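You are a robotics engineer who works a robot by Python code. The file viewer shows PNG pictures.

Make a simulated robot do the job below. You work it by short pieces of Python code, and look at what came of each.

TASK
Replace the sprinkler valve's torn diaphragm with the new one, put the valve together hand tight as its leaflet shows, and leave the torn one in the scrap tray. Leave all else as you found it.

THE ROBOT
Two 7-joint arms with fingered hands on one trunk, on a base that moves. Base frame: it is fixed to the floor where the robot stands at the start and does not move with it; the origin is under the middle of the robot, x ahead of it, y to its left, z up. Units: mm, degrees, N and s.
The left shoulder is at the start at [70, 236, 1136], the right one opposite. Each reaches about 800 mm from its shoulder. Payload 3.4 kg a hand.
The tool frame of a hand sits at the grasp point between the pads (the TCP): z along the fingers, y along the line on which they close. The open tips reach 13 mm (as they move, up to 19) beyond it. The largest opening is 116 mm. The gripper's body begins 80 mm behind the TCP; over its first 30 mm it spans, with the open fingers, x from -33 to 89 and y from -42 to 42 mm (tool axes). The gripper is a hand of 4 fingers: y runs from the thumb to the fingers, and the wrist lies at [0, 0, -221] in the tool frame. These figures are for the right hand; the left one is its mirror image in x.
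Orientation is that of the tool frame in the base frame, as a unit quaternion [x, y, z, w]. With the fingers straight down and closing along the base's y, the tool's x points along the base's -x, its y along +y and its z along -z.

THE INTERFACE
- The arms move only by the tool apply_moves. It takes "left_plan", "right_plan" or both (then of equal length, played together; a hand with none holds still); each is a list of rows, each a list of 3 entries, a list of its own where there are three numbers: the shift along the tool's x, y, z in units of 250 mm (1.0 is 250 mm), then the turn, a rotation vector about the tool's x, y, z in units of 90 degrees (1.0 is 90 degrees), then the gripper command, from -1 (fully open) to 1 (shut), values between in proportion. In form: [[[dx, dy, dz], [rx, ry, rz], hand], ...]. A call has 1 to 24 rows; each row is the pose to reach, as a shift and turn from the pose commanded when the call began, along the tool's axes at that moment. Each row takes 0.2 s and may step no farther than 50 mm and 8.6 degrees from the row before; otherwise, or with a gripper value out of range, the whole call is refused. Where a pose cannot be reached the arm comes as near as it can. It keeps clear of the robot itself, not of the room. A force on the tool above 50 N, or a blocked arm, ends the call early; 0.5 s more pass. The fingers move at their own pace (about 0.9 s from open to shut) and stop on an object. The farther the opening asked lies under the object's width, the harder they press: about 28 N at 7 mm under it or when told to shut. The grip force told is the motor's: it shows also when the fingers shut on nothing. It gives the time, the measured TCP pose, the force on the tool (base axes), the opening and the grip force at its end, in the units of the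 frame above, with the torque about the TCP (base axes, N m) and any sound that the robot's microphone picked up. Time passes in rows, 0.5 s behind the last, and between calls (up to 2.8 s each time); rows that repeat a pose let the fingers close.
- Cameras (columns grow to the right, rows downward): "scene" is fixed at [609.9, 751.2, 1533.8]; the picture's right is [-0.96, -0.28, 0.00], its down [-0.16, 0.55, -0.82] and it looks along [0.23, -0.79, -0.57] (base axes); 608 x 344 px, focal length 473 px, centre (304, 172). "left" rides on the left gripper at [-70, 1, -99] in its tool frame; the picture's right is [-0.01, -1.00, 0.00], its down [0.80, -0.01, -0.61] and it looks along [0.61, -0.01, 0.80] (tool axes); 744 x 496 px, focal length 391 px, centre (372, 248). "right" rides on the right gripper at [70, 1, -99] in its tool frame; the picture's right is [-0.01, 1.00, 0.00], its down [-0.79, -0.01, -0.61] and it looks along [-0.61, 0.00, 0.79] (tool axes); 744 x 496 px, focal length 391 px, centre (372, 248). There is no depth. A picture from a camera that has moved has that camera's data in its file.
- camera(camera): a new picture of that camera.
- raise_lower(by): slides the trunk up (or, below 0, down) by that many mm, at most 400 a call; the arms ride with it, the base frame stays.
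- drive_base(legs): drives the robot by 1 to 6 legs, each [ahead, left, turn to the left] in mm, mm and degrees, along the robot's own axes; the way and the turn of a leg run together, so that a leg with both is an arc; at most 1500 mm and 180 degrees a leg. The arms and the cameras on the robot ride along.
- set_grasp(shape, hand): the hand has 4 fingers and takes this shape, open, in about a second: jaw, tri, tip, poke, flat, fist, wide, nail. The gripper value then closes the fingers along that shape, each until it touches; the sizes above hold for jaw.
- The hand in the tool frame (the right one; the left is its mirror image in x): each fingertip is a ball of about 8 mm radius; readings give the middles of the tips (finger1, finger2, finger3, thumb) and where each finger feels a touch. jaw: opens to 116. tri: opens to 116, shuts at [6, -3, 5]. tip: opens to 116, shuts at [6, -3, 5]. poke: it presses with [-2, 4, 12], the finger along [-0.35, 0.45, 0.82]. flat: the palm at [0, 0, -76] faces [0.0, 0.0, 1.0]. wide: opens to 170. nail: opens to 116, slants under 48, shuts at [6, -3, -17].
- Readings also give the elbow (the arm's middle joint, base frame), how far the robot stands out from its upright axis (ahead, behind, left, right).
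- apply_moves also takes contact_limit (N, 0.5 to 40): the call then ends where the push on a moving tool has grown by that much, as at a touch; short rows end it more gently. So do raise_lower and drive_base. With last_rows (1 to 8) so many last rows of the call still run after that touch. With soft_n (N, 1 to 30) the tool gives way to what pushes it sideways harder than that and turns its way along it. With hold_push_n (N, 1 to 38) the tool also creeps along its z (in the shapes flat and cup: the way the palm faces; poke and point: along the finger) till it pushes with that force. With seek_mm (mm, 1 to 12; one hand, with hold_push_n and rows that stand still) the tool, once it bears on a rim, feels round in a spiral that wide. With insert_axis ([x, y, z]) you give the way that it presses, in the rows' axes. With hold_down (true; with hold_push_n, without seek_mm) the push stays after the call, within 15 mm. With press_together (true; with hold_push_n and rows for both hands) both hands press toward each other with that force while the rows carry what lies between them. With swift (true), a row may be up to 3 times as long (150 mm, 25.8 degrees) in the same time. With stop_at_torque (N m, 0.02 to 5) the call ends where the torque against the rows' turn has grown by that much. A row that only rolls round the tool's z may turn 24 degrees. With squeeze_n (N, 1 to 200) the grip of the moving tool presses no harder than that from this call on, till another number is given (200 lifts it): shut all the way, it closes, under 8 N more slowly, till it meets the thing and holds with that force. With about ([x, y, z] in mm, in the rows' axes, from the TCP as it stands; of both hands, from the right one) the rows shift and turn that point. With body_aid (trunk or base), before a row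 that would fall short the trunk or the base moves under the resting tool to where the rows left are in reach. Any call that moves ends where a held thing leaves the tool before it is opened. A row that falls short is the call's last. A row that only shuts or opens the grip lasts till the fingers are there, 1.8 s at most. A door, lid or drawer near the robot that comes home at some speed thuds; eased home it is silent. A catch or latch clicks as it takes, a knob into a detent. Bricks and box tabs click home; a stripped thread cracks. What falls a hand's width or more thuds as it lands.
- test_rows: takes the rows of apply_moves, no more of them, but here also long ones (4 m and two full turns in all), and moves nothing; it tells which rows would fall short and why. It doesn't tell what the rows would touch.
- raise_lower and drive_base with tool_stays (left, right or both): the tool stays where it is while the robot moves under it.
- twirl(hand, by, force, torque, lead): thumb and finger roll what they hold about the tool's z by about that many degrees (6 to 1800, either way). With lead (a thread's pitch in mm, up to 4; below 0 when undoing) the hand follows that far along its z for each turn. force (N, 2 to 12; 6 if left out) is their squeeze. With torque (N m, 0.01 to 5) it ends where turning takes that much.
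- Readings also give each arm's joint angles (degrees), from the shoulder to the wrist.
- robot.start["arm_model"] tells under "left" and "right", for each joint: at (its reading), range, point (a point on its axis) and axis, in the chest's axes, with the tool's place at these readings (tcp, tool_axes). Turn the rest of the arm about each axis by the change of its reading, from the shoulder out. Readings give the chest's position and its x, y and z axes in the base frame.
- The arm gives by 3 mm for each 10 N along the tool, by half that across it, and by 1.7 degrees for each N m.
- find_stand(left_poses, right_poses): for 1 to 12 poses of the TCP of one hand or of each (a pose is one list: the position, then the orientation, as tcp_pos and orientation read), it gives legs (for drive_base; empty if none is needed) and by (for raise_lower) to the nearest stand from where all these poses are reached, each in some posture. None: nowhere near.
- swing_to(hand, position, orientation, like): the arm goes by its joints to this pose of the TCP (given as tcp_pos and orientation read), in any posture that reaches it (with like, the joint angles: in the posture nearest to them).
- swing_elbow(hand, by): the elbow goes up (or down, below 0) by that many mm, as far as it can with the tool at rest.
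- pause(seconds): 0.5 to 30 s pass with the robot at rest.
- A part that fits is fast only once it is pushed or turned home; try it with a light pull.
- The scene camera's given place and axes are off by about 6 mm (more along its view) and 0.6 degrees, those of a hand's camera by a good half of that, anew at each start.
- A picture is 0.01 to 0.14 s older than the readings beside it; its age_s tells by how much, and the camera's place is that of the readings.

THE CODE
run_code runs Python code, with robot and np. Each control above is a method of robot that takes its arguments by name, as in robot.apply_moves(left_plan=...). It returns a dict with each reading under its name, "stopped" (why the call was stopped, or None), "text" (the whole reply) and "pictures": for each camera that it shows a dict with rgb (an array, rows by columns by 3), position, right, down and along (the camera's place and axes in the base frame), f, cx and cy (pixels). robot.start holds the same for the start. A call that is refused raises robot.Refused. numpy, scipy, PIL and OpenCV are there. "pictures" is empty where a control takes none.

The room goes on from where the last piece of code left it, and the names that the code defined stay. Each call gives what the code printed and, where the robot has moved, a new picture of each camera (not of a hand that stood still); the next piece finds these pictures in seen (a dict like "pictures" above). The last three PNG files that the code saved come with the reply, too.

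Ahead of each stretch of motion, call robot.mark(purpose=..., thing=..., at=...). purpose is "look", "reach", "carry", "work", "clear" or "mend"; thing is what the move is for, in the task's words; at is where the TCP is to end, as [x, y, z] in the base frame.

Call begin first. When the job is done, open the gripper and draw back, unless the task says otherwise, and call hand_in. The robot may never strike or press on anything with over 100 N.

Request:
begin()

```text
The code runs in /workdir/runs/start0.
t: 0.0
left_tcp_pos: [411.1, -13.7, 1007.2]
left_orientation: [0.001, 1.0, 0.001, -0.001]
left_ft_force: [0.4, 0.5, 0.3]
left_wrist_torque: [-0.02, -0.02, 0.01]
left_finger_gap: 115.8
left_grip_force: 0.1
left_shape: jaw
left_fingertips: [[-19.1, 66.2, 5.6], [18.8, 66.1, 5.1], [19.0, -65.3, 4.8], [-19.2, -65.7, 5.4]]
left_joint angles: [86.4, 12.4, -69.9, 95.8, -91.7, 109.5, -7.5]
left_elbow: [340.8, 269.9, 1128.1]
right_tcp_pos: [303.2, -431.4, 1033.9]
right_orientation: [-0.001, 1.0, -0.001, -0.001]
right_ft_force: [0.5, -0.3, 0.2]
right_wrist_torque: [-0.04, -0.01, -0.03]
right_finger_gap: 115.9
right_grip_force: 0.0
right_shape: jaw
right_fingertips: [[18.4, 65.9, 5.3], [-18.9, 66.5, 5.4], [-18.4, -66.9, 5.6], [19.1, -66.0, 5.0]]
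right_joint angles: [-63.5, 76.9, 90.9, 123.9, 100.5, -115.3, -66.9]
right_elbow: [40.9, -507.5, 1122.5]
trunk travel left (down, up): [-643.0, 297.0]
robot x, y, heading: [-1.5, -1.4, 0.0]
stands out: [507.0, 263.0, 330.0, 570.0]
chest position: [2.1, -2.6, 1136.2]
chest axes: [[1.0, 0.0, -0.0021], [0.0, 1.0, 0.0016], [0.0021, -0.0016, 1.0]]
at 0 s; pictures: scene, right, left
```

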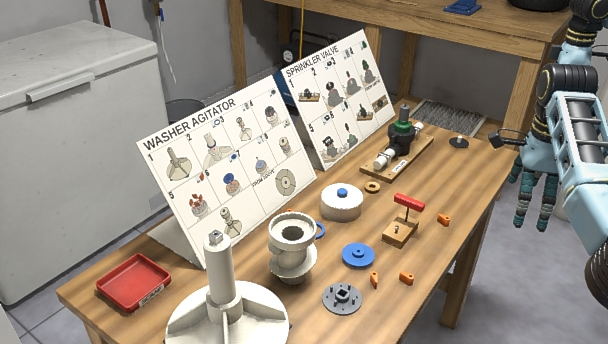

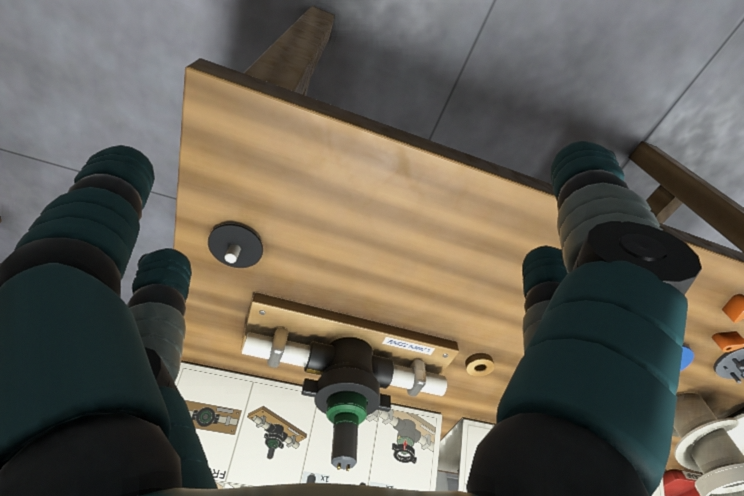

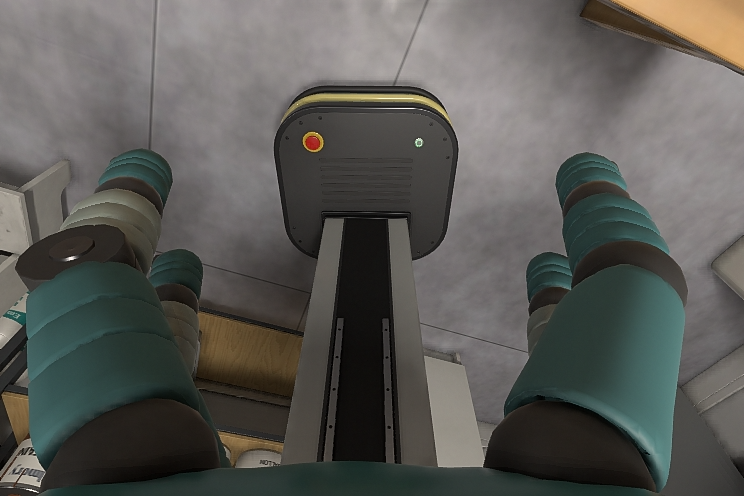

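```python
from PIL import Image
import numpy as np, cv2
S=robot.start
print(S.keys())
for k,p in S['pictures'].items():
    print(k,{a:b for a,b in p.items() if a!='rgb'})
print(S['arm_model'])
def crop(p,box,s,name):
    im=Image.fromarray(p['rgb'].astype(np.uint8)).crop(box)
    im=im.resize((int(im.width*s),int(im.height*s)),Image.LANCZOS); im.save(name)
crop(S['pictures']['scene'],(270,20,490,200),5,'a.png')
crop(S['pictures']['right'],(170,200,520,496),3.5,'b.png')
crop(S['pictures']['scene'],(0,0,608,344),2.5,'c.png')
```

```text
dict_keys(['stopped', 'text', 't', 'left_tcp_pos', 'left_orientation', 'left_ft_force', 'left_wrist_torque', 'left_finger_gap', 'left_grip_force', 'left_shape', 'left_fingertips', 'left_joint angles', 'left_elbow', 'right_tcp_pos', 'right_orientation', 'right_ft_force', 'right_wrist_torque', 'right_finger_gap', 'right_grip_force', 'right_shape', 'right_fingertips', 'right_joint angles', 'right_elbow', 'trunk travel left (down, up)', 'robot x, y, heading', 'stands out', 'chest position', 'chest axes', 'pictures', 'arm_model'])
scene {'position': array([ 609.9,  751.2, 1533.8]), 'right': array([-0.961 , -0.2765,  0.    ]), 'down': array([-0.1571,  0.546 , -0.8229]), 'along': array([ 0.2275, -0.7908, -0.5681]), 'f': 472.6, 'cx': 304.0, 'cy': 172.0, 'age_s': 0.022}
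right {'position': array([ 233.3, -428.2, 1130.2]), 'right': array([ 0.0097,  1.    , -0.0011]), 'down': array([ 0.7958, -0.007 ,  0.6055]), 'along': array([ 0.6054, -0.0067, -0.7959]), 'f': 390.8, 'cx': 372.0, 'cy': 248.0, 'age_s': 0.042}
left {'position': array([ 481.4,  -12.9, 1106.4]), 'right': array([ 9.8e-03, -1.0e+00, -9.0e-04]), 'down': array([-0.7935, -0.0083,  0.6085]), 'along': array([-0.6085, -0.0053, -0.7936]), 'f': 390.8, 'cx': 372.0, 'cy': 248.0, 'age_s': 0.043}
{'left': {'at': [86.43, 12.41, -69.94, 95.77, -91.72, 109.5, -7.53], 'range': [[-66.0, 170.0], [-23.0, 147.0], [-147.0, 147.0], [2.0, 144.0], [-164.0, 164.0], [-115.0, 115.0], [-172.0, 172.0]], 'point': [[67.7, 171.0, 0.0], [67.7, 237.9, -0.1], [147.7, 255.5, -5.0], [340.7, 270.3, -6.8], [381.1, 183.1, 25.1], [406.4, -9.6, 94.4], [406.6, -9.7, 39.4]], 'axis': [[0.0, -1.0, 0.0016], [0.0602, 0.0016, 0.9982], [-0.9749, -0.2147, 0.0591], [0.017, -0.3365, -0.9415], [-0.1229, 0.9338, -0.336], [0.9913, 0.1315, 0.0028], [-0.0031, 0.002, 1.0]], 'slides': [False, False, False, False, False, False, False], 'tcp': [407.1, -10.0, -127.0], 'tool_axes': [[-1.0, -0.0004, -0.0031], [-0.0004, 1.0, -0.002], [0.0031, -0.002, -1.0]]}, 'right': {'at': [-63.55, 76.88, 90.87, 123.9, 100.49, -115.29, -66.92], 'range': [[-66.0, 170.0], [-23.0, 147.0], [-147.0, 147.0], [2.0, 144.0], [-164.0, 164.0], [-115.0, 115.0], [-172.0, 172.0]], 'point': [[67.7, -167.4, 0.5], [67.7, -234.3, 0.6], [51.0, -314.2, -7.6], [36.9, -507.2, -13.9], [126.6, -499.4, 32.6], [298.0, -426.1, 121.1], [298.1, -426.2, 66.1]], 'axis': [[0.0, -1.0, 0.0016], [-0.4473, 0.0014, 0.8944], [-0.203, -0.9741, -0.1], [-0.4605, 0.0049, 0.8876], [0.8305, 0.3555, 0.4289], [0.3921, -0.9199, 0.0033], [0.003, -0.0024, -1.0]], 'slides': [False, False, False, False, False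, False, False], 'tcp': [298.6, -426.6, -100.3], 'tool_axes': [[-1.0, 0.0, -0.003], [0.0, 1.0, -0.0024], [0.003, -0.0024, -1.0]]}}
at 0 s; pictures: a.png, b.png, c.png
```

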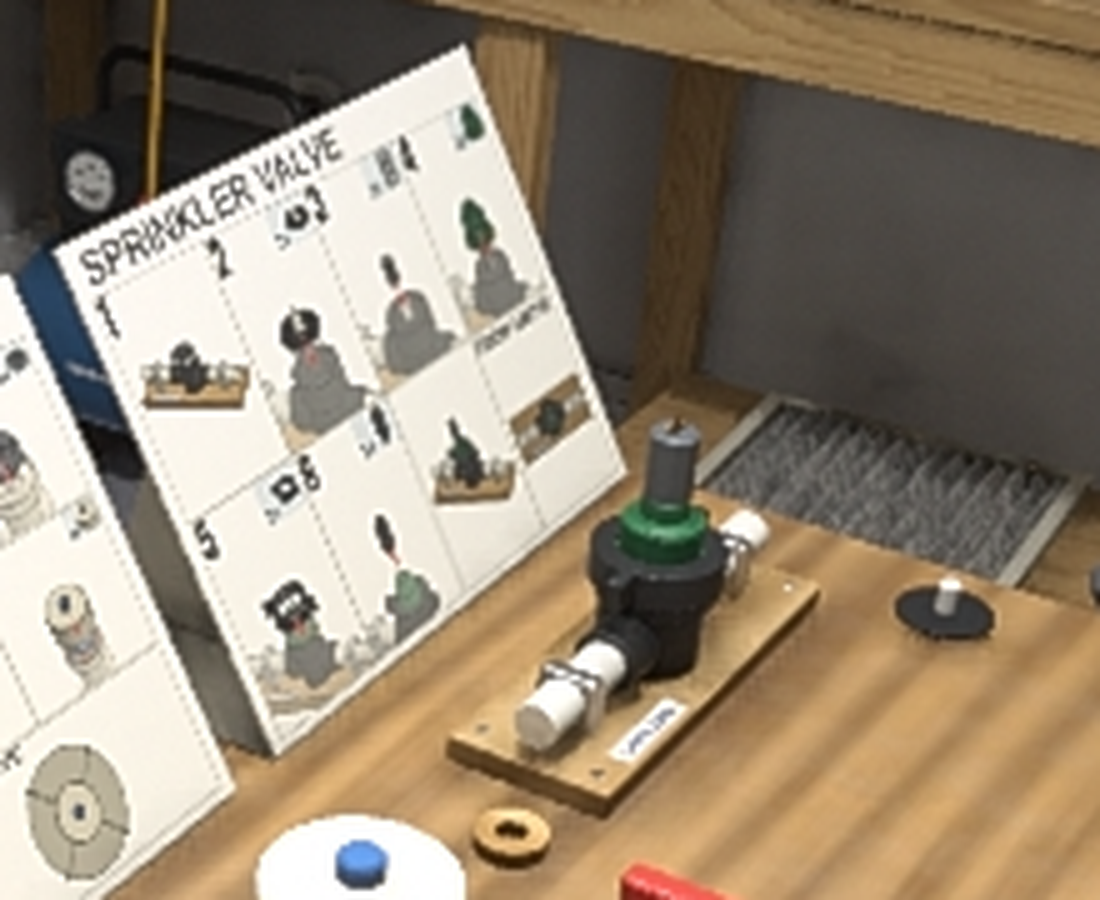

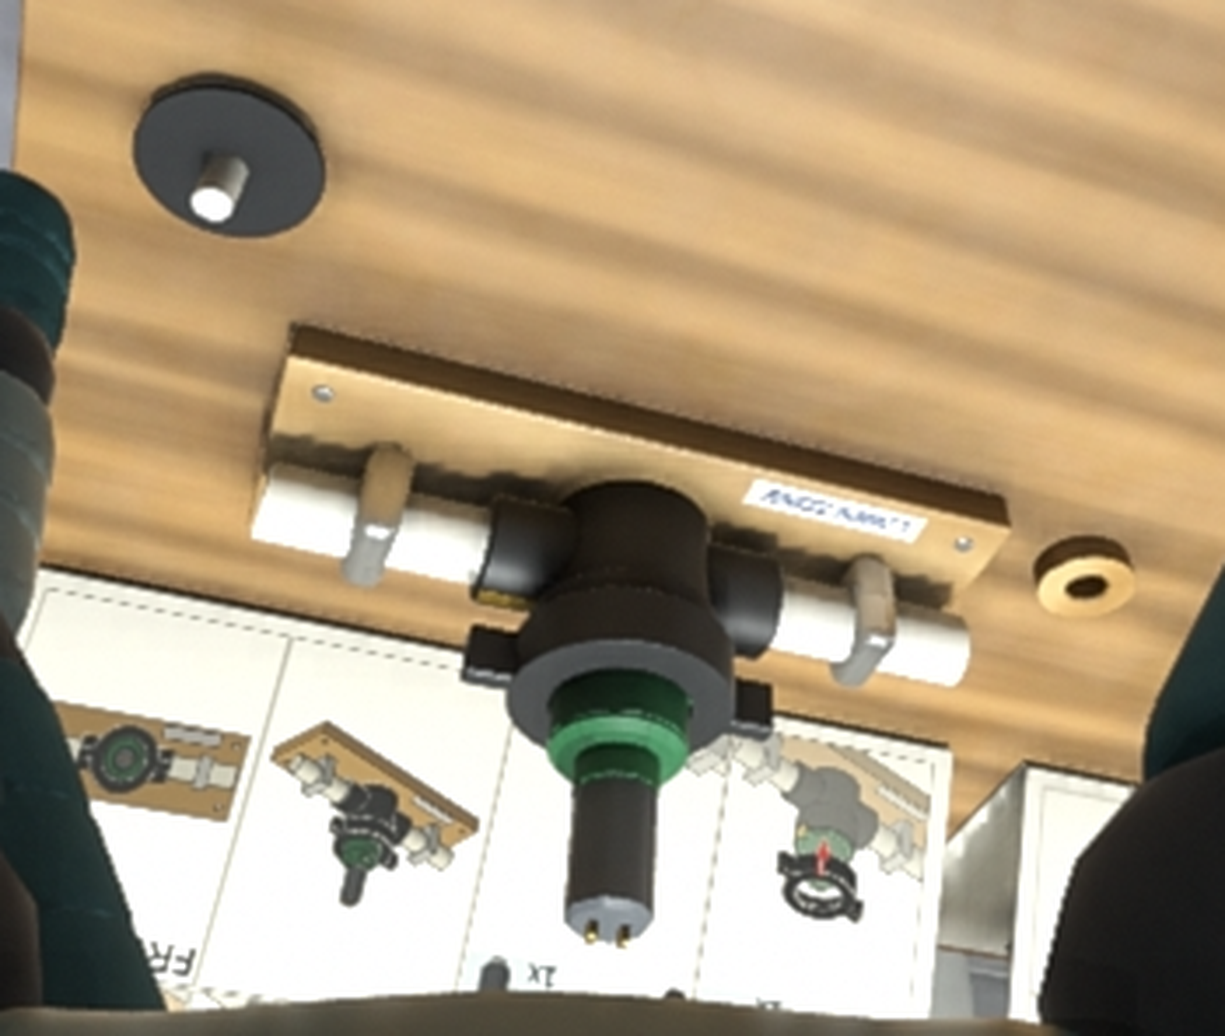

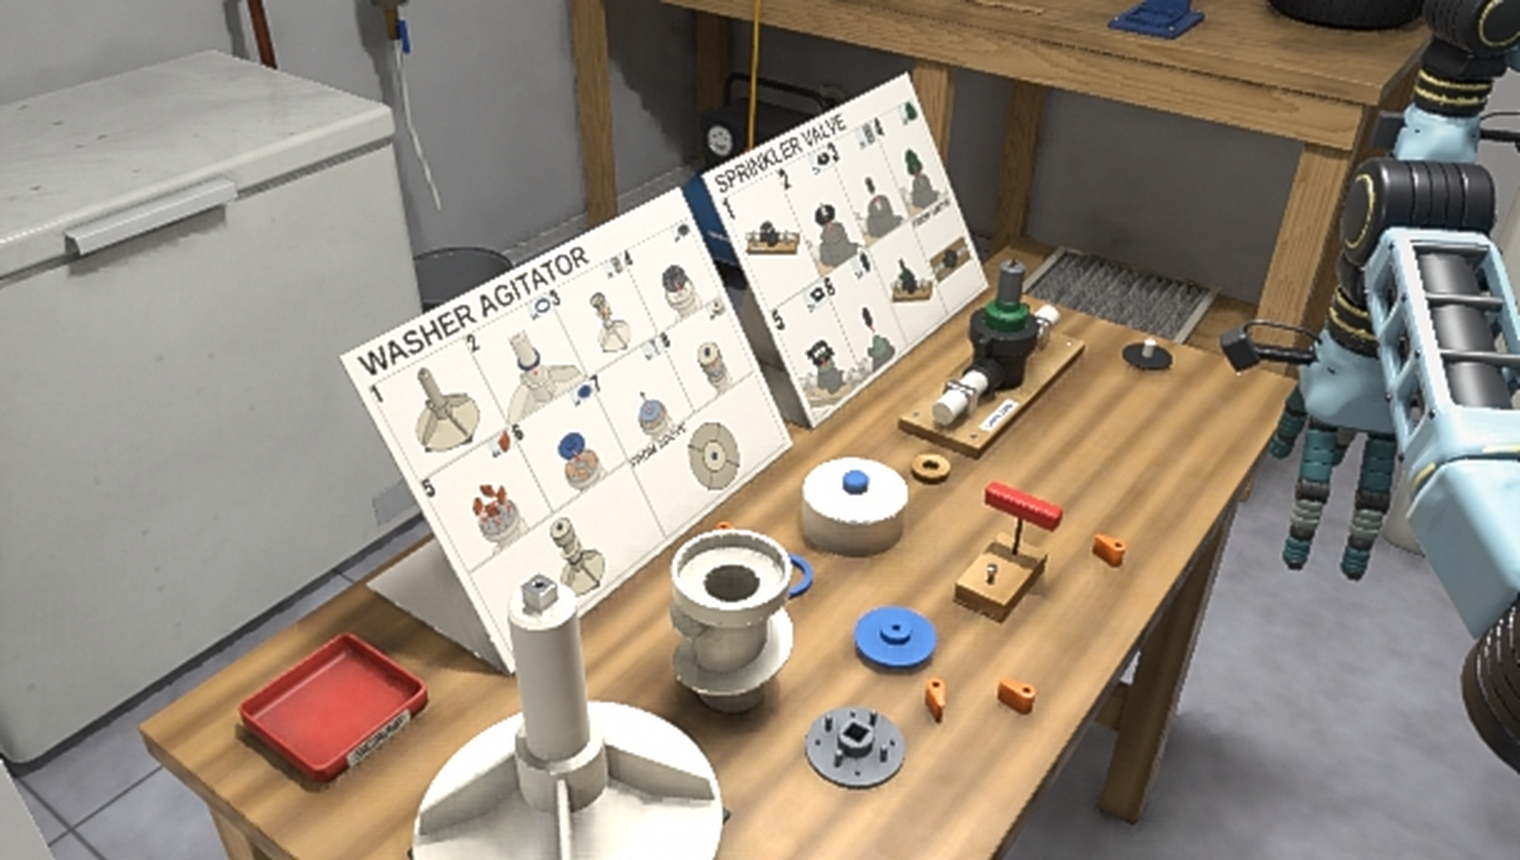

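```python
from scipy.spatial.transform import Rotation as Rot
def ray(p,u,v):
    d=p['along']+p['right']*(u-p['cx'])/p['f']+p['down']*(v-p['cy'])/p['f']
    return np.array(p['position'],float),d/np.linalg.norm(d)
def tri(*obs):
    A=np.zeros((3,3));b=np.zeros(3)
    for p,u,v in obs:
        o,d=ray(p,u,v);M=np.eye(3)-np.outer(d,d);A+=M;b+=M@o
    x=np.linalg.solve(A,b)
    return x.round(1),[round(float(np.linalg.norm(np.cross(x-ray(p,u,v)[0],ray(p,u,v)[1]))),1) for p,u,v in obs]
def onz(p,u,v,z):
    o,d=ray(p,u,v);return (o+d*(z-o[2])/d[2]).round(1)
def proj(p,x):
    d=np.array(x,float)-p['position'];z=d@p['along']
    return np.array([p['cx']+p['f']*(d@p['right'])/z,p['cy']+p['f']*(d@p['down'])/z])
sc=S['pictures']['scene'];r0=S['pictures']['right']
A=lambda x,y:(sc,270+x/5,20+y/5)
B=lambda x,y:(r0,170+x/3.5,200+y/3.5)
print('sol top',tri(A(675,432),B(609,918)))
print('dia stem top',tri(A(950,585),B(212,203)))
print('dia',tri(A(945,612),B(230,160)))
print('wood ring',tri(A(512,832),B(1085,585)))
print('screw1',tri(A(789,587),B(322,393)))
print('screw2',tri(A(598,773),B(963,543)))
print('board corner',tri(A(820,590),B(291,355)))
print('board corner2',tri(A(608,797),B(1010,525)))
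```

```text
sol top (array([ 667.2, -462.8,  937.7]), [0.8, 0.8])
dia stem top (array([ 496.9, -584.4,  799.6]), [0.1, 0.1])
dia (array([ 496. , -584.5,  779.8]), [0.6, 0.6])
wood ring (array([ 715.2, -276.9,  784.3]), [0.5, 0.5])
screw1 (array([ 591.1, -569.4,  791. ]), [0.3, 0.3])
screw2 (array([ 677.4, -332.6,  792.2]), [0.9, 0.9])
board corner (array([ 572.9, -576.9,  788.7]), [0.9, 0.9])
board corner2 (array([ 669.4, -314.8,  789.9]), [0.9, 0.9])
at 0 s; pictures: none, as the robot has not moved
```

```python
C=lambda x,y:(sc,x/2.5,y/2.5)
for n,(x,y,z) in dict(tray=(333,705,785),trayc1=(238,712,795),trayc2=(348,635,795),trayc3=(428,688,795),trayc4=(325,778,795),tabl1=(140,727,775),tabl2=(1297,380,775),tabl3=(1000,860,775),tabl4=(1010,262,775),agit=(565,800,790),cap=(855,490,815),blue=(895,637,785),grey=(855,745,785),thandle=(1000,580,795),or1=(1109,550,780),or2=(1016,696,780),aug=(730,690,775),leaf1=(812,428,775),leaf2=(990,286,775),leaf3=(793,446,775),leaf4=(513,670,775)).items():
    print(n,onz(*C(x,y),z))
for n,(x,y) in dict(corner=(187,67),edge=(552,193),edge2=(744,260),side=(175,250)).items():
    print(n,onz(r0,x,y,775))
print(onz(*B(40,565),775),onz(*B(948,745),775))
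```

```text
tray [1140.5  195.5  785. ]
trayc1 [1203.8  231.   795. ]
trayc2 [1166.3  128.   795. ]
trayc3 [1067.6  164.5  795. ]
trayc4 [1097.6  269.7  795. ]
tabl1 [1287.8  253.3  775. ]
tabl2 [ 321.6 -585.7  775. ]
tabl3 [588.1 184.2 775. ]
tabl4 [ 688.1 -808.1  775. ]
agit [913.4 234.  790. ]
cap [ 777.6 -174.3  815. ]
blue [704.7 -12.8 785. ]
grey [712.9 116.5 785. ]
thandle [ 623.5 -103.   795. ]
or1 [ 526.2 -193.9  780. ]
or2 [593.8  23.  780. ]
aug [830.   79.1 775. ]
leaf1 [ 858.2 -325.2  775. ]
leaf2 [ 706.5 -726.8  775. ]
leaf3 [ 870.  -285.2  775. ]
leaf4 [1019.1  109.2  775. ]
corner [ 310.  -585.6  775. ]
edge [ 433.9 -244.9  775. ]
edge2 [524.9   3.  775. ]
side [ 504.4 -657.2  775. ]
[ 710.  -712.8  775. ] [ 852.7 -318.8  775. ]
at 0 s; pictures: none, as the robot has not moved
```

```python
E=np.array([0.3420,0.9397,0]);N=np.array([0.9397,-0.3420,0]);O=np.array([310,-585.6,0])
def tb(x): x=np.array(x,float); return np.array([(x-O)@E,(x-O)@N,x[2]]).round(1)
def fromtb(a,n,z): return O+a*E+n*N+np.array([0,0,z])
def onplane(p,u,v,x0,n):
    o,d=ray(p,u,v);return o+d*((x0-o)@n)/(d@n)
print('leaf TL',tb(onplane(*C(704,175),fromtb(437,0,0),E)),'BL',tb([852.7,-318.8,775]),'BR',tb([710,-712.8,775]))
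print('leaf TR',tb(onplane(*C(908,72),fromtb(17,0,0),E)))
print('leaf2 TL',tb(onplane(*C(340,355),np.array([1019.1,109.2,775]),E)))
print('agit top',tb(onplane(*C(540,580),np.array([913.4,234,775]),E)))
print('T top',tb(onplane(*C(1022,500),np.array([615,-125,775]),E)))
for n,x in dict(valve=(667,-463,0),dia=(496,-584,0),wring=(715,-277,0),cap=(777,-174,0),tray=(1136,198,0),th=(623,-103,0),or1=(526,-194,0)).items(): print(n,tb(x))
print('leg feet',tb(onz(r0,309,8,0)),tb(onz(r0,335,14,0)),tb(onz(r0,643,143,0)),tb(onz(r0,630,158,0)))
l0=S['pictures']['left']
for z in (200,250,300): print(z,[onz(l0,u,v,z) for u,v in ((365,87),(275,160),(458,160))])
print('col',[onz(l0,u,v,250) for u,v in ((325,217),(409,217))])
AM=S['arm_model']
def fk(side,q):
    m=AM[side];R=np.eye(3);t=np.zeros(3);pts=[]
    for i in range(7):
        a=np.array(m['axis'][i]);a=a/np.linalg.norm(a);p=np.array(m['point'][i])
        pts.append(R@p+t)
        Ri=Rot.from_rotvec(a*np.radians(q[i]-m['at'][i])).as_matrix()
        t=R@(p-Ri@p)+t;R=R@Ri
    return R@np.array(m['tcp'])+t,R@np.array(m['tool_axes']).T,pts
for s in AM:
    P=np.array(AM[s]['point']);print(s,np.linalg.norm(P[3]-P[1]),np.linalg.norm(P[5]-P[3]))
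```

```text
leaf TL [ 437.   568.9 1045.1] BL [436.3 418.7 775. ] BR [ 17.3 419.4 775. ]
leaf TR [  17.   564.5 1046.8]
leaf2 TL [ 895.4  581.7 1041.3]
agit top [ 976.5  279.8 1017. ]
T top [537.1 129.4 874.4]
valve [237.3 293.5   0. ]
dia [ 65.1 174.2   0. ]
wring [428.5 275.    0. ]
cap [546.5 298.1   0. ]
tray [1018.8  508.2    0. ]
th [560.5 129.1   0. ]
or1 [441.9  69.    0. ]
leg feet [10.9 32.9  0. ] [75.3 23.9  0. ] [1044.5   37.5    0. ] [1041.9   89.8    0. ]
200 [array([236.8,   1. , 200. ]), array([ 60.3, 225.6, 200. ]), array([  65. , -230.5,  200. ])]
250 [array([2.503e+02, 2.000e-01, 2.500e+02]), array([ 83.5, 212.4, 250. ]), array([  87.9, -218.5,  250. ])]
300 [array([263.8,  -0.5, 300. ]), array([106.8, 199.3, 300. ]), array([ 110.9, -206.5,  300. ])]
col [array([-74.8, 104.7, 250. ]), array([ -72.6, -113.9,  250. ])]
left 274.99754544359115 304.7981955327164
right 275.015090495049 304.91871047871103
at 0 s; pictures: none, as the robot has not moved
```

```python
ST=dict(S)
def upd(r,show=True):
    ST.update({k:v for k,v in r.items() if k!='pictures'})
    if show: print(r['text'])
    return r
def leg_to(xy,hd):
    x,y,h=ST['robot x, y, heading'];th=np.radians(hd-h)
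    d=np.array(xy[:2])-[x,y];a=np.radians(h)+th/2
    Rm=np.array([[np.cos(a),np.sin(a)],[-np.sin(a),np.cos(a)]])
    v=Rm@d/(np.sinc(th/2/np.pi));return [float(v[0]),float(v[1]),float(hd-h)]
goal=fromtb(345,-125,0);leg=leg_to(goal,-20);print(goal,leg)
robot.mark(purpose='reach',thing='sprinkler valve',at=[445,-735,1194])
upd(robot.raise_lower(by=160),False)
r=upd(robot.drive_base(legs=[leg]))
```

```text
[ 310.5275 -218.6535    0.    ] [346.7706356132407, -160.58396143964407, -20.0]
t: 5.8
left_tcp_pos: [700.1, -370.1, 1167.8]
left_orientation: [0.171, 0.985, 0.002, -0.002]
left_ft_force: [-1.3, -0.2, -0.1]
left_wrist_torque: [0.0, -0.05, 0.01]
left_finger_gap: 115.8
left_grip_force: 0.1
left_shape: jaw
left_fingertips: [[-19.1, 66.2, 5.6], [18.8, 66.1, 5.1], [19.0, -65.3, 4.8], [-19.2, -65.7, 5.4]]
left_joint angles: [86.4, 12.3, -69.9, 95.7, -91.7, 109.6, -7.5]
left_elbow: [728.7, -83.2, 1289.7]
right_tcp_pos: [459.1, -726.7, 1192.1]
right_orientation: [0.172, 0.985, 0.001, -0.002]
right_ft_force: [-0.2, 0.2, 0.3]
right_wrist_torque: [-0.02, -0.01, 0.0]
right_finger_gap: 115.9
right_grip_force: 0.1
right_shape: jaw
right_fingertips: [[18.4, 65.9, 5.3], [-18.9, 66.5, 5.4], [-18.4, -66.9, 5.6], [19.1, -66.0, 5.0]]
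right_joint angles: [-62.5, 77.0, 89.9, 123.8, 100.4, -115.6, -66.9]
right_elbow: [183.0, -710.2, 1279.5]
trunk travel left (down, up): [-803.0, 137.0]
robot x, y, heading: [319.1, -220.0, -19.6]
stands out: [508.0, 263.0, 328.0, 571.0]
chest position: [319.2, -222.6, 1295.2]
chest axes: [[0.9415, -0.337, -0.0031], [0.337, 0.9415, 0.0022], [0.0022, -0.0032, 1.0]]
at 6 s; pictures: scene, right, left
```

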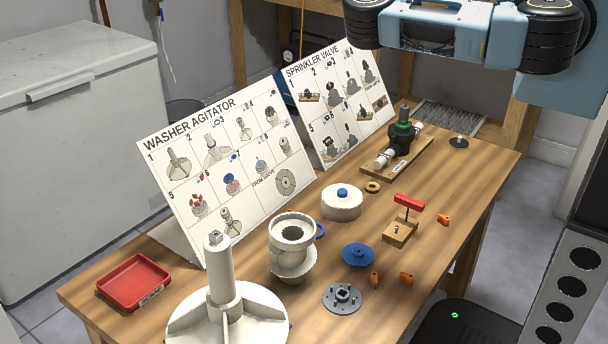

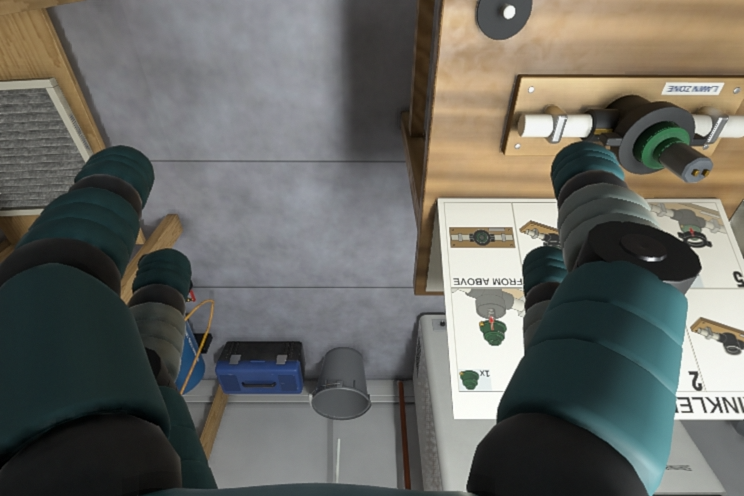

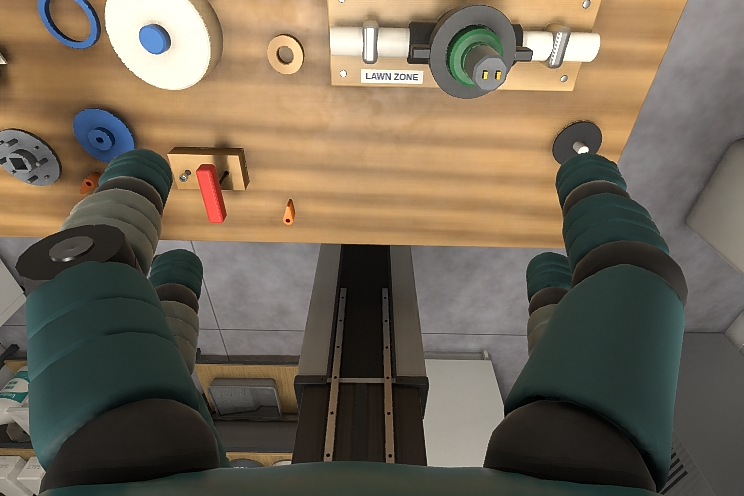

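```python
l1=seen['left'];r1=seen['right']
def crop(p,box,s,name,rot=0):
    im=Image.fromarray(p['rgb'].astype(np.uint8)).crop(box)
    im=im.resize((int(im.width*s),int(im.height*s)),Image.BICUBIC)
    if rot: im=im.rotate(rot)
    im.save(name)
crop(l1,(400,0,620,130),6,'a.png')
crop(r1,(560,60,744,200),7,'b.png')
crop(r1,(430,190,744,430),4,'c.png',180)
```

```text
at 6 s; pictures: a.png, b.png, c.png
```

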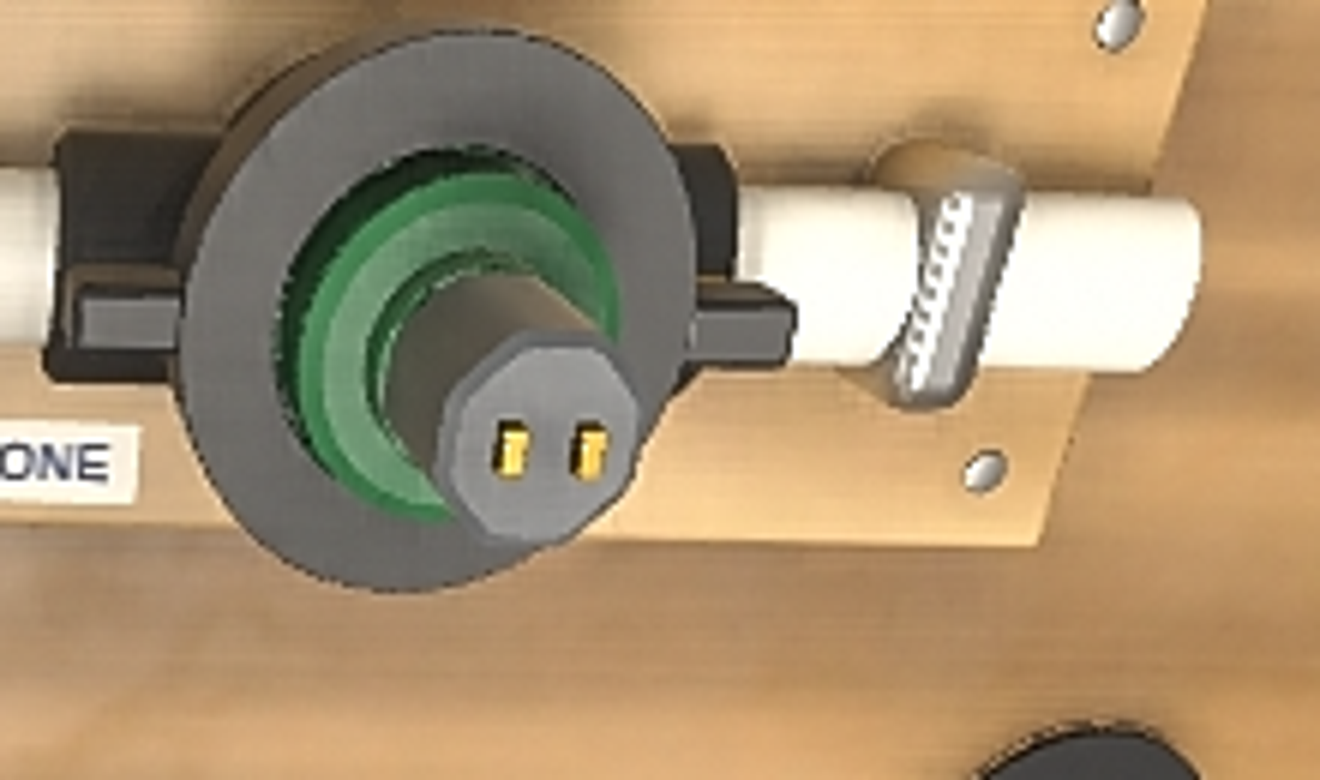

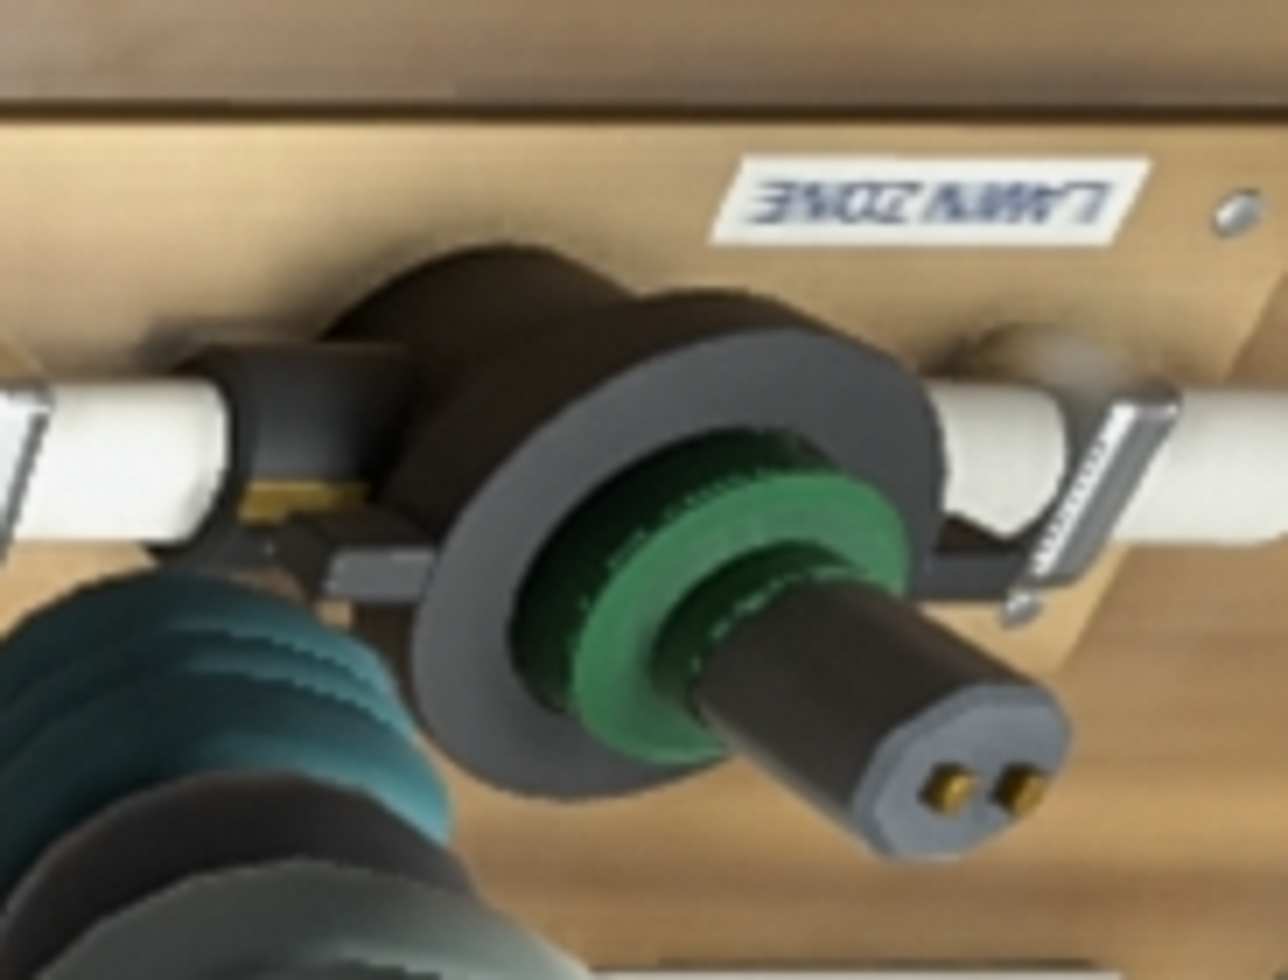

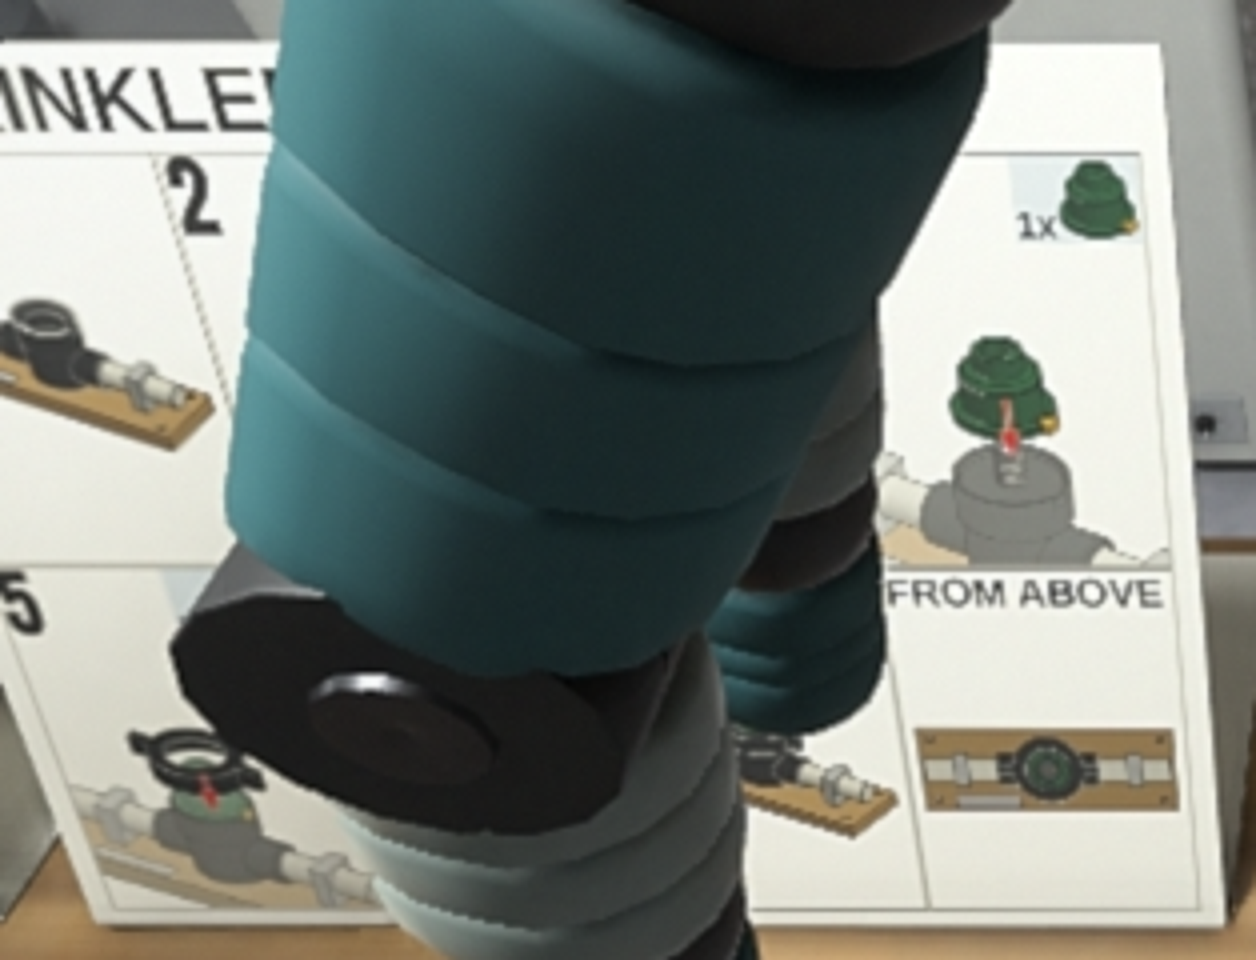

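```python
from scipy.spatial.transform import Slerp
def pose(s): return np.array(ST[s+'_tcp_pos'],float),Rot.from_quat(ST[s+'_orientation'])
RD=Rot.from_quat([0,1,0,0])
def down(yaw): return Rot.from_euler('z',yaw,degrees=True)*RD
def yaw_of(s):
    x=pose(s)[1].as_matrix()[:,0];return float(np.degrees(np.arctan2(-x[1],-x[0])))
def gval(gap): return float(np.clip(1-2*gap/116,-1,1))
G={'left':-1.,'right':-1.}
def path(s,wps,g=None,n=None,vmax=42,wmax=7.6,round_=0.25):
    """wps: list of (pos,Rot); smooth eased path from the present pose -> absolute poses"""
    p0,R0=pose(s);P=[p0]+[np.array(w[0],float) for w in wps];Rs=[R0]+[w[1] for w in wps]
    c=[0]
    for i in range(1,len(P)):
        c.append(c[-1]+max(np.linalg.norm(P[i]-P[i-1])/vmax,np.degrees((Rs[i-1].inv()*Rs[i]).magnitude())/wmax,1e-3))
    c=np.array(c);L=c[-1]
    if n is None: n=int(np.ceil(L+1.5))
    k=np.arange(1,n+1);w=np.minimum(1,np.minimum(k,n+1-k)/2.5);u=np.cumsum(w)/w.sum()*L;u=np.clip(u,0,L)
    P=np.array(P);f=lambda t:np.array([np.interp(t,c,P[:,j]) for j in range(3)])
    out=[];sl=Slerp(c,Rot.concatenate(Rs))
    for t in u:
        h=min(round_*4,t,L-t);p=np.mean([f(x) for x in np.linspace(t-h,t+h,9)],axis=0)
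        out.append((p,sl(t)))
    return out
def rows(s,poses,g=None):
    p0,R0=pose(s);g0=G[s];g1=g0 if g is None else g;n=len(poses);o=[]
    for i,(p,R) in enumerate(poses):
        gi=g1[i] if isinstance(g1,(list,np.ndarray)) else g0+(g1-g0)*min(1,(i+1)/max(1,0.6*n))
        o.append([(R0.inv().apply(p-p0)/250).tolist(),((R0.inv()*R).as_rotvec(degrees=True)/90).tolist(),float(gi)])
    return o
def brief(r,sides=('right',)):
    print('t',r['t'],'stopped:',r['stopped'])
    for s in sides:
        print(s,'tcp',r[s+'_tcp_pos'],'tb',tb(r[s+'_tcp_pos']),'yaw %.1f'%yaw_of(s),'zaxis',pose(s)[1].as_matrix()[:,2].round(3),'F',r[s+'_ft_force'],'T',r[s+'_wrist_torque'],'gap',r[s+'_finger_gap'],'grip',r[s+'_grip_force'])
        print('  q',r[s+'_joint angles'],'tips',r[s+'_fingertips'])
    known=('t:','left_tcp','left_ori','left_ft','left_wrist','left_finger_gap','left_fingertips','left_grip','left_shape','left_joint','left_elbow','right_tcp','right_ori','right_ft','right_wrist','right_finger_gap','right_fingertips','right_grip','right_shape','right_joint','right_elbow','trunk','robot x','stands','chest')
    for ln in r['text'].split('\n'):
        if ln.strip() and not ln.startswith(known): print('  >',ln)
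def do(left=None,right=None,show=True,**kw):
    a={}
    if left is not None: a['left_plan']=left
    if right is not None: a['right_plan']=right
    r=upd(robot.apply_moves(**a,**kw),False)
    for s,pl in (('left',left),('right',right)):
        if pl is not None: G[s]=pl[-1][2]
    if show: brief(r,[s for s,pl in (('left',left),('right',right)) if pl is not None])
    return r
A1=lambda x,y:(l1,400+x/6,y/6);B1=lambda x,y:(r1,560+x/7,60+y/7)
for n,o in dict(soltop=(A1(538,438),B1(962,772),B(609,918)),screwFL=((l1,343,73),B1(1238,212),B(963,543)),screwFR=(A1(985,471),(r1,531,90.5),B(322,393)),wingR=(A1(790,336),B1(330,577))).items():
    x,e=tri(*o);print(n,x,tb(x),e)
pl=path('left',[(fromtb(540,240,1075),down(70))],n=16)
pr=path('right',[(fromtb(232,262,1090),down(-20))],n=16)
print(robot.test_rows(left_plan=rows('left',pl),right_plan=rows('right',pr))['text'])
```

```text
soltop [ 662.3 -458.5  938.2] [239.9 287.6 938.2] [4.5, 1.0, 3.7]
screwFL [ 671.5 -328.9  795.7] [364.9 251.9 795.7] [4.7, 0.5, 4.5]
screwFR [ 583.7 -563.7  796.4] [114.2 249.7 796.4] [4.3, 1.5, 3.0]
wingR [ 642.8 -508.5  866.7] [186.3 286.4 866.7] [2.4, 2.4]
every row is in reach
left fingertips at the last pose, as now bent (base frame): [[663.0, -118.0, 1069.0], [650.0, -153.0, 1069.0], [774.0, -199.0, 1070.0], [787.0, -163.0, 1070.0]]
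right fingertips at the last pose, as now bent (base frame): [[636.0, -385.0, 1087.0], [672.0, -398.0, 1087.0], [627.0, -522.0, 1087.0], [591.0, -509.0, 1087.0]]
at 6 s; pictures: scene
```

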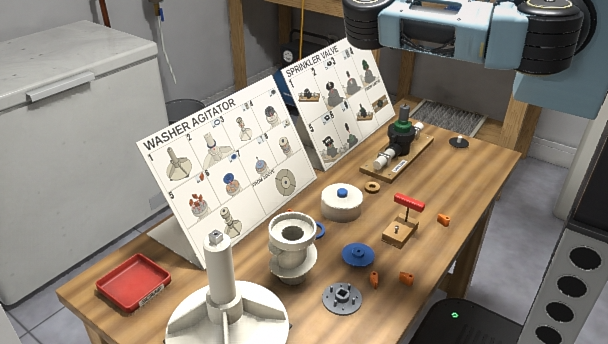

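```python
robot.mark(purpose='reach',thing='solenoid of the sprinkler valve',at=fromtb(232,262,1090).tolist())
r=do(left=rows('left',pl),right=rows('right',pr))
l2=robot.camera(camera='left')['pictures']['left'];r2=robot.camera(camera='right')['pictures']['right']
crop(r2,(170,150,570,496),3.5,'a.png',180)
```

```text
t 10.3 stopped: None
left tcp [717.8, -158.1, 1074.6] tb [ 541.2  237.  1074.6] yaw 69.9 zaxis [ 0.003 -0.005 -1.   ] F [0.3, 0.2, 0.1] T [0.0, -0.01, -0.02] gap 115.8 grip 0.0
  q [84.7, 62.8, -84.1, 132.2, -91.4, 92.1, 68.9] tips [[-19.1, 66.2, 5.6], [18.8, 66.1, 5.1], [19.0, -65.3, 4.8], [-19.2, -65.7, 5.4]]
right tcp [632.8, -454.9, 1091.7] tb [ 233.2  258.6 1091.7] yaw -19.8 zaxis [ 0.002 -0.    -1.   ] F [0.5, 0.7, -0.1] T [-0.01, -0.01, -0.01] gap 115.9 grip 0.1
  q [-53.3, 143.1, 56.4, 122.9, 110.2, -67.4, -16.5] tips [[18.4, 65.9, 5.3], [-18.9, 66.5, 5.4], [-18.4, -66.9, 5.6], [19.1, -66.0, 5.0]]
  > left joints allow a turn about the tool's z of: [240.0, -100.0]
  > right joints allow a turn about the tool's z of: [190.0, -150.0]
at 10 s; pictures: scene, right, left, a.png
```

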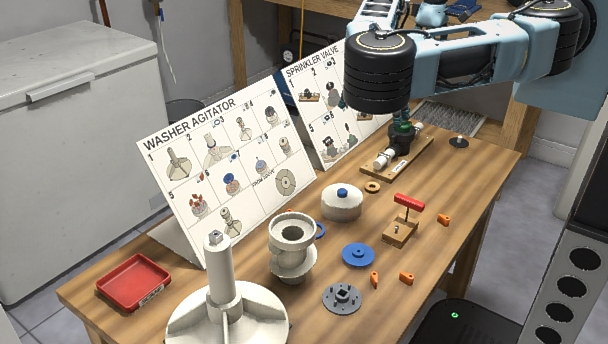

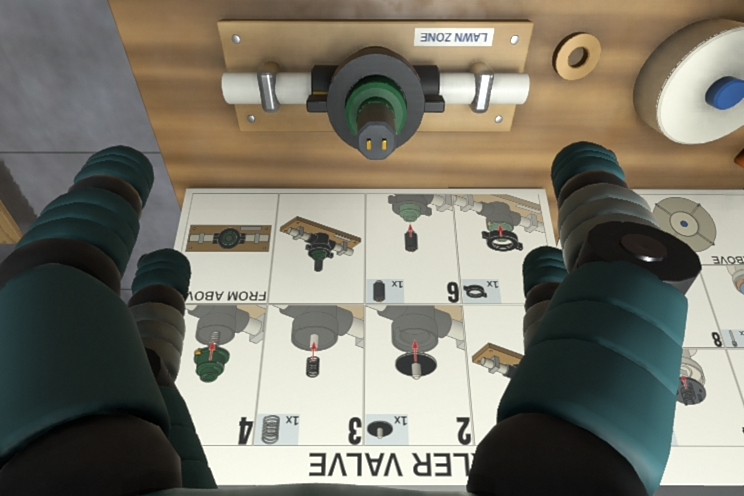

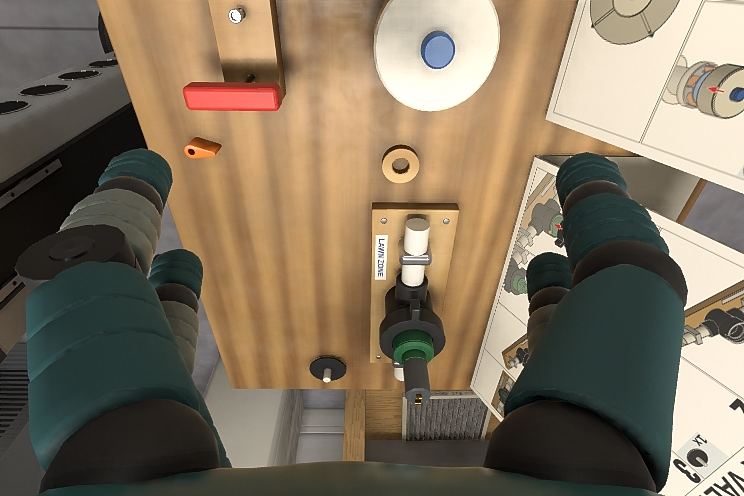

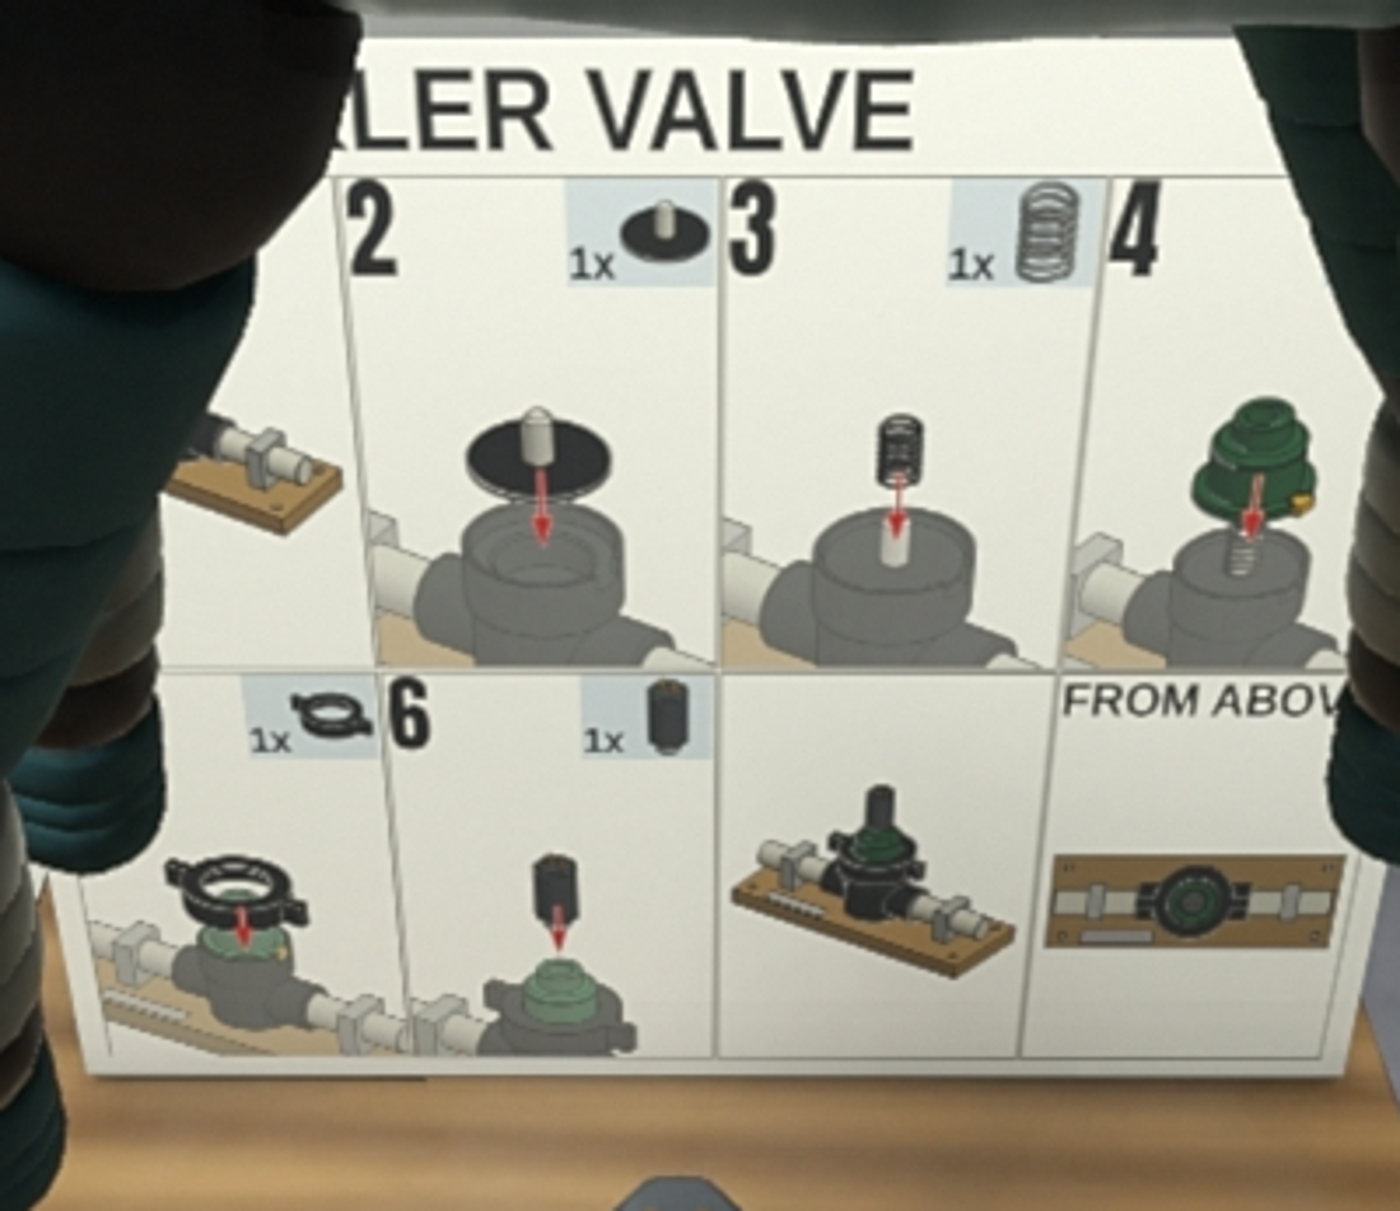

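```python
from scipy.optimize import least_squares
print(ST['right_elbow'],ST['left_elbow'],ST['chest position'])
def chest():
    return np.array(ST['chest position']),np.array(ST['chest axes']).T
def fkb(s,q):
    c,Rc=chest();p,R,pts=fk(s,q);return c+Rc@p,Rc@R,[c+Rc@x for x in pts]
def ik(s,p,R,q0,w=0.02,margin=3):
    rg=np.array(AM[s]['range']);lo=rg[:,0]+margin;hi=rg[:,1]-margin
    def f(q):
        a,b,_=fkb(s,q);return np.r_[a-p,Rot.from_matrix(b@R.as_matrix().T).as_rotvec(degrees=True)*3,w*(q-q0)]
    o=least_squares(f,np.clip(q0,lo+.1,hi-.1),bounds=(lo,hi));return o.x.round(0),round(float(np.linalg.norm(o.fun[:6])),1),fkb(s,o.x)[2][3].round(0)
print(fkb('right',ST['right_joint angles'])[0],ST['right_tcp_pos'])
for q0 in (np.array(ST['right_joint angles']),np.array([70,50,-70,110,-90,90,0.]),np.array([70,50,-70,110,90,-90,0.])):
    print('seed',q0)
    for n,x in dict(sol=(238,290,925),solup=(238,290,990),ring=(238,290,860),stand=(428,275,830),standup=(428,275,990),dia=(65,174,795),park=(250,140,790),park2=(350,170,790)).items():
        print('  ',n,ik('right',fromtb(*x),down(-20),q0))
crop(r2,(290,30,470,175),7,'a.png',180)
crop(l2,(350,135,480,420),5,'b.png',180)
```

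```text
[438.2, -668.5, 1423.4] [679.9, 146.5, 1282.2] [318.0, -219.4, 1295.4]
[ 630.05784616 -452.90083019 1094.29419357] [632.8, -454.9, 1091.7]
seed [-53.3 143.1  56.4 122.9 110.2 -67.4 -16.5]
   sol (array([-63., 144.,  35., 120.,  89., -36., -15.]), 54.8, array([ 457., -675., 1380.]))
   solup (array([-63., 144.,  46., 119.,  97., -51., -17.]), 24.8, array([ 459., -671., 1384.]))
   ring (array([-63., 144.,  26., 121.,  81., -24., -11.]), 95.1, array([ 455., -677., 1377.]))
   stand (array([-63., 144.,  34., 129.,  73., -19.,   4.]), 223.6, array([ 457., -675., 1380.]))
   standup (array([-63., 144.,  52., 127.,  91., -34.,  -3.]), 139.6, array([ 459., -670., 1387.]))
   dia (array([-63., 131.,   0., 124.,  49., -19.,  -2.]), 63.2, array([ 394., -716., 1352.]))
   park (array([-63., 144.,  14., 136.,  49., -19.,  20.]), 140.5, array([ 451., -681., 1374.]))
   park2 (array([-63., 144.,  23., 136.,  58., -19.,  16.]), 194.3, array([ 454., -678., 1376.]))
seed [ 70.  50. -70. 110. -90.  90.   0.]
   sol (array([  42.,   33.,  -62.,  107., -128.,   98.,  151.]), 0.0, array([ 420., -643., 1124.]))
   solup (array([  51.,   36.,  -63.,  112., -118.,  103.,  156.]), 0.0, array([ 438., -659., 1158.]))
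   ring (array([  35.,   31.,  -62.,   99., -135.,   90.,  146.]), 0.0, array([ 408., -625., 1100.]))
   stand (array([  41.,   -4.,  -73.,   67., -142.,   86.,  156.]), 0.0, array([ 491., -480., 1096.]))
   standup (array([  53.,   -2.,  -67.,   87., -131.,  107.,  164.]), 0.0, array([ 525., -505., 1139.]))
   dia (array([  23.,   68.,  -72.,  115., -134.,   61.,  145.]), 0.0, array([ 274., -712., 1183.]))
   park (array([   6.,   32.,  -60.,  113., -159.,   87.,  152.]), 0.0, array([ 297., -594., 1054.]))
   park2 (array([  16.,   13.,  -66.,   96., -160.,   90.,  156.]), 0.0, array([ 371., -526., 1037.]))
seed [ 70.  50. -70. 110.  90. -90.   0.]
   sol (array([ 64.,  38., -88., 107.,  67., -83., -20.]), 0.0, array([ 450., -673., 1197.]))
   solup (array([ 70.,  40., -83., 112.,  73., -90., -19.]), 0.0, array([ 453., -681., 1220.]))
   ring (array([ 59.,  35., -92.,  99.,  62., -75., -22.]), 0.0, array([ 451., -659., 1173.]))
   stand (array([ 58.,  -3., -97.,  67.,  62., -74., -14.]), 0.0, array([ 532., -501., 1149.]))
   standup (array([ 73.,   3., -88.,  87.,  73., -90.,  -6.]), 0.0, array([ 556., -537., 1218.]))
   dia (array([ 44.,  69., -96., 115.,  49., -55., -30.]), 0.0, array([ 300., -722., 1205.]))
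   park (array([  45.,   38., -102.,  113.,   39.,  -72.,   -2.]), 0.0, array([ 406., -653., 1127.]))
   park2 (array([  49.,   16., -102.,   96.,   47.,  -74.,    0.]), 0.0, array([ 474., -578., 1114.]))
at 10 s; pictures: a.png, b.png
```

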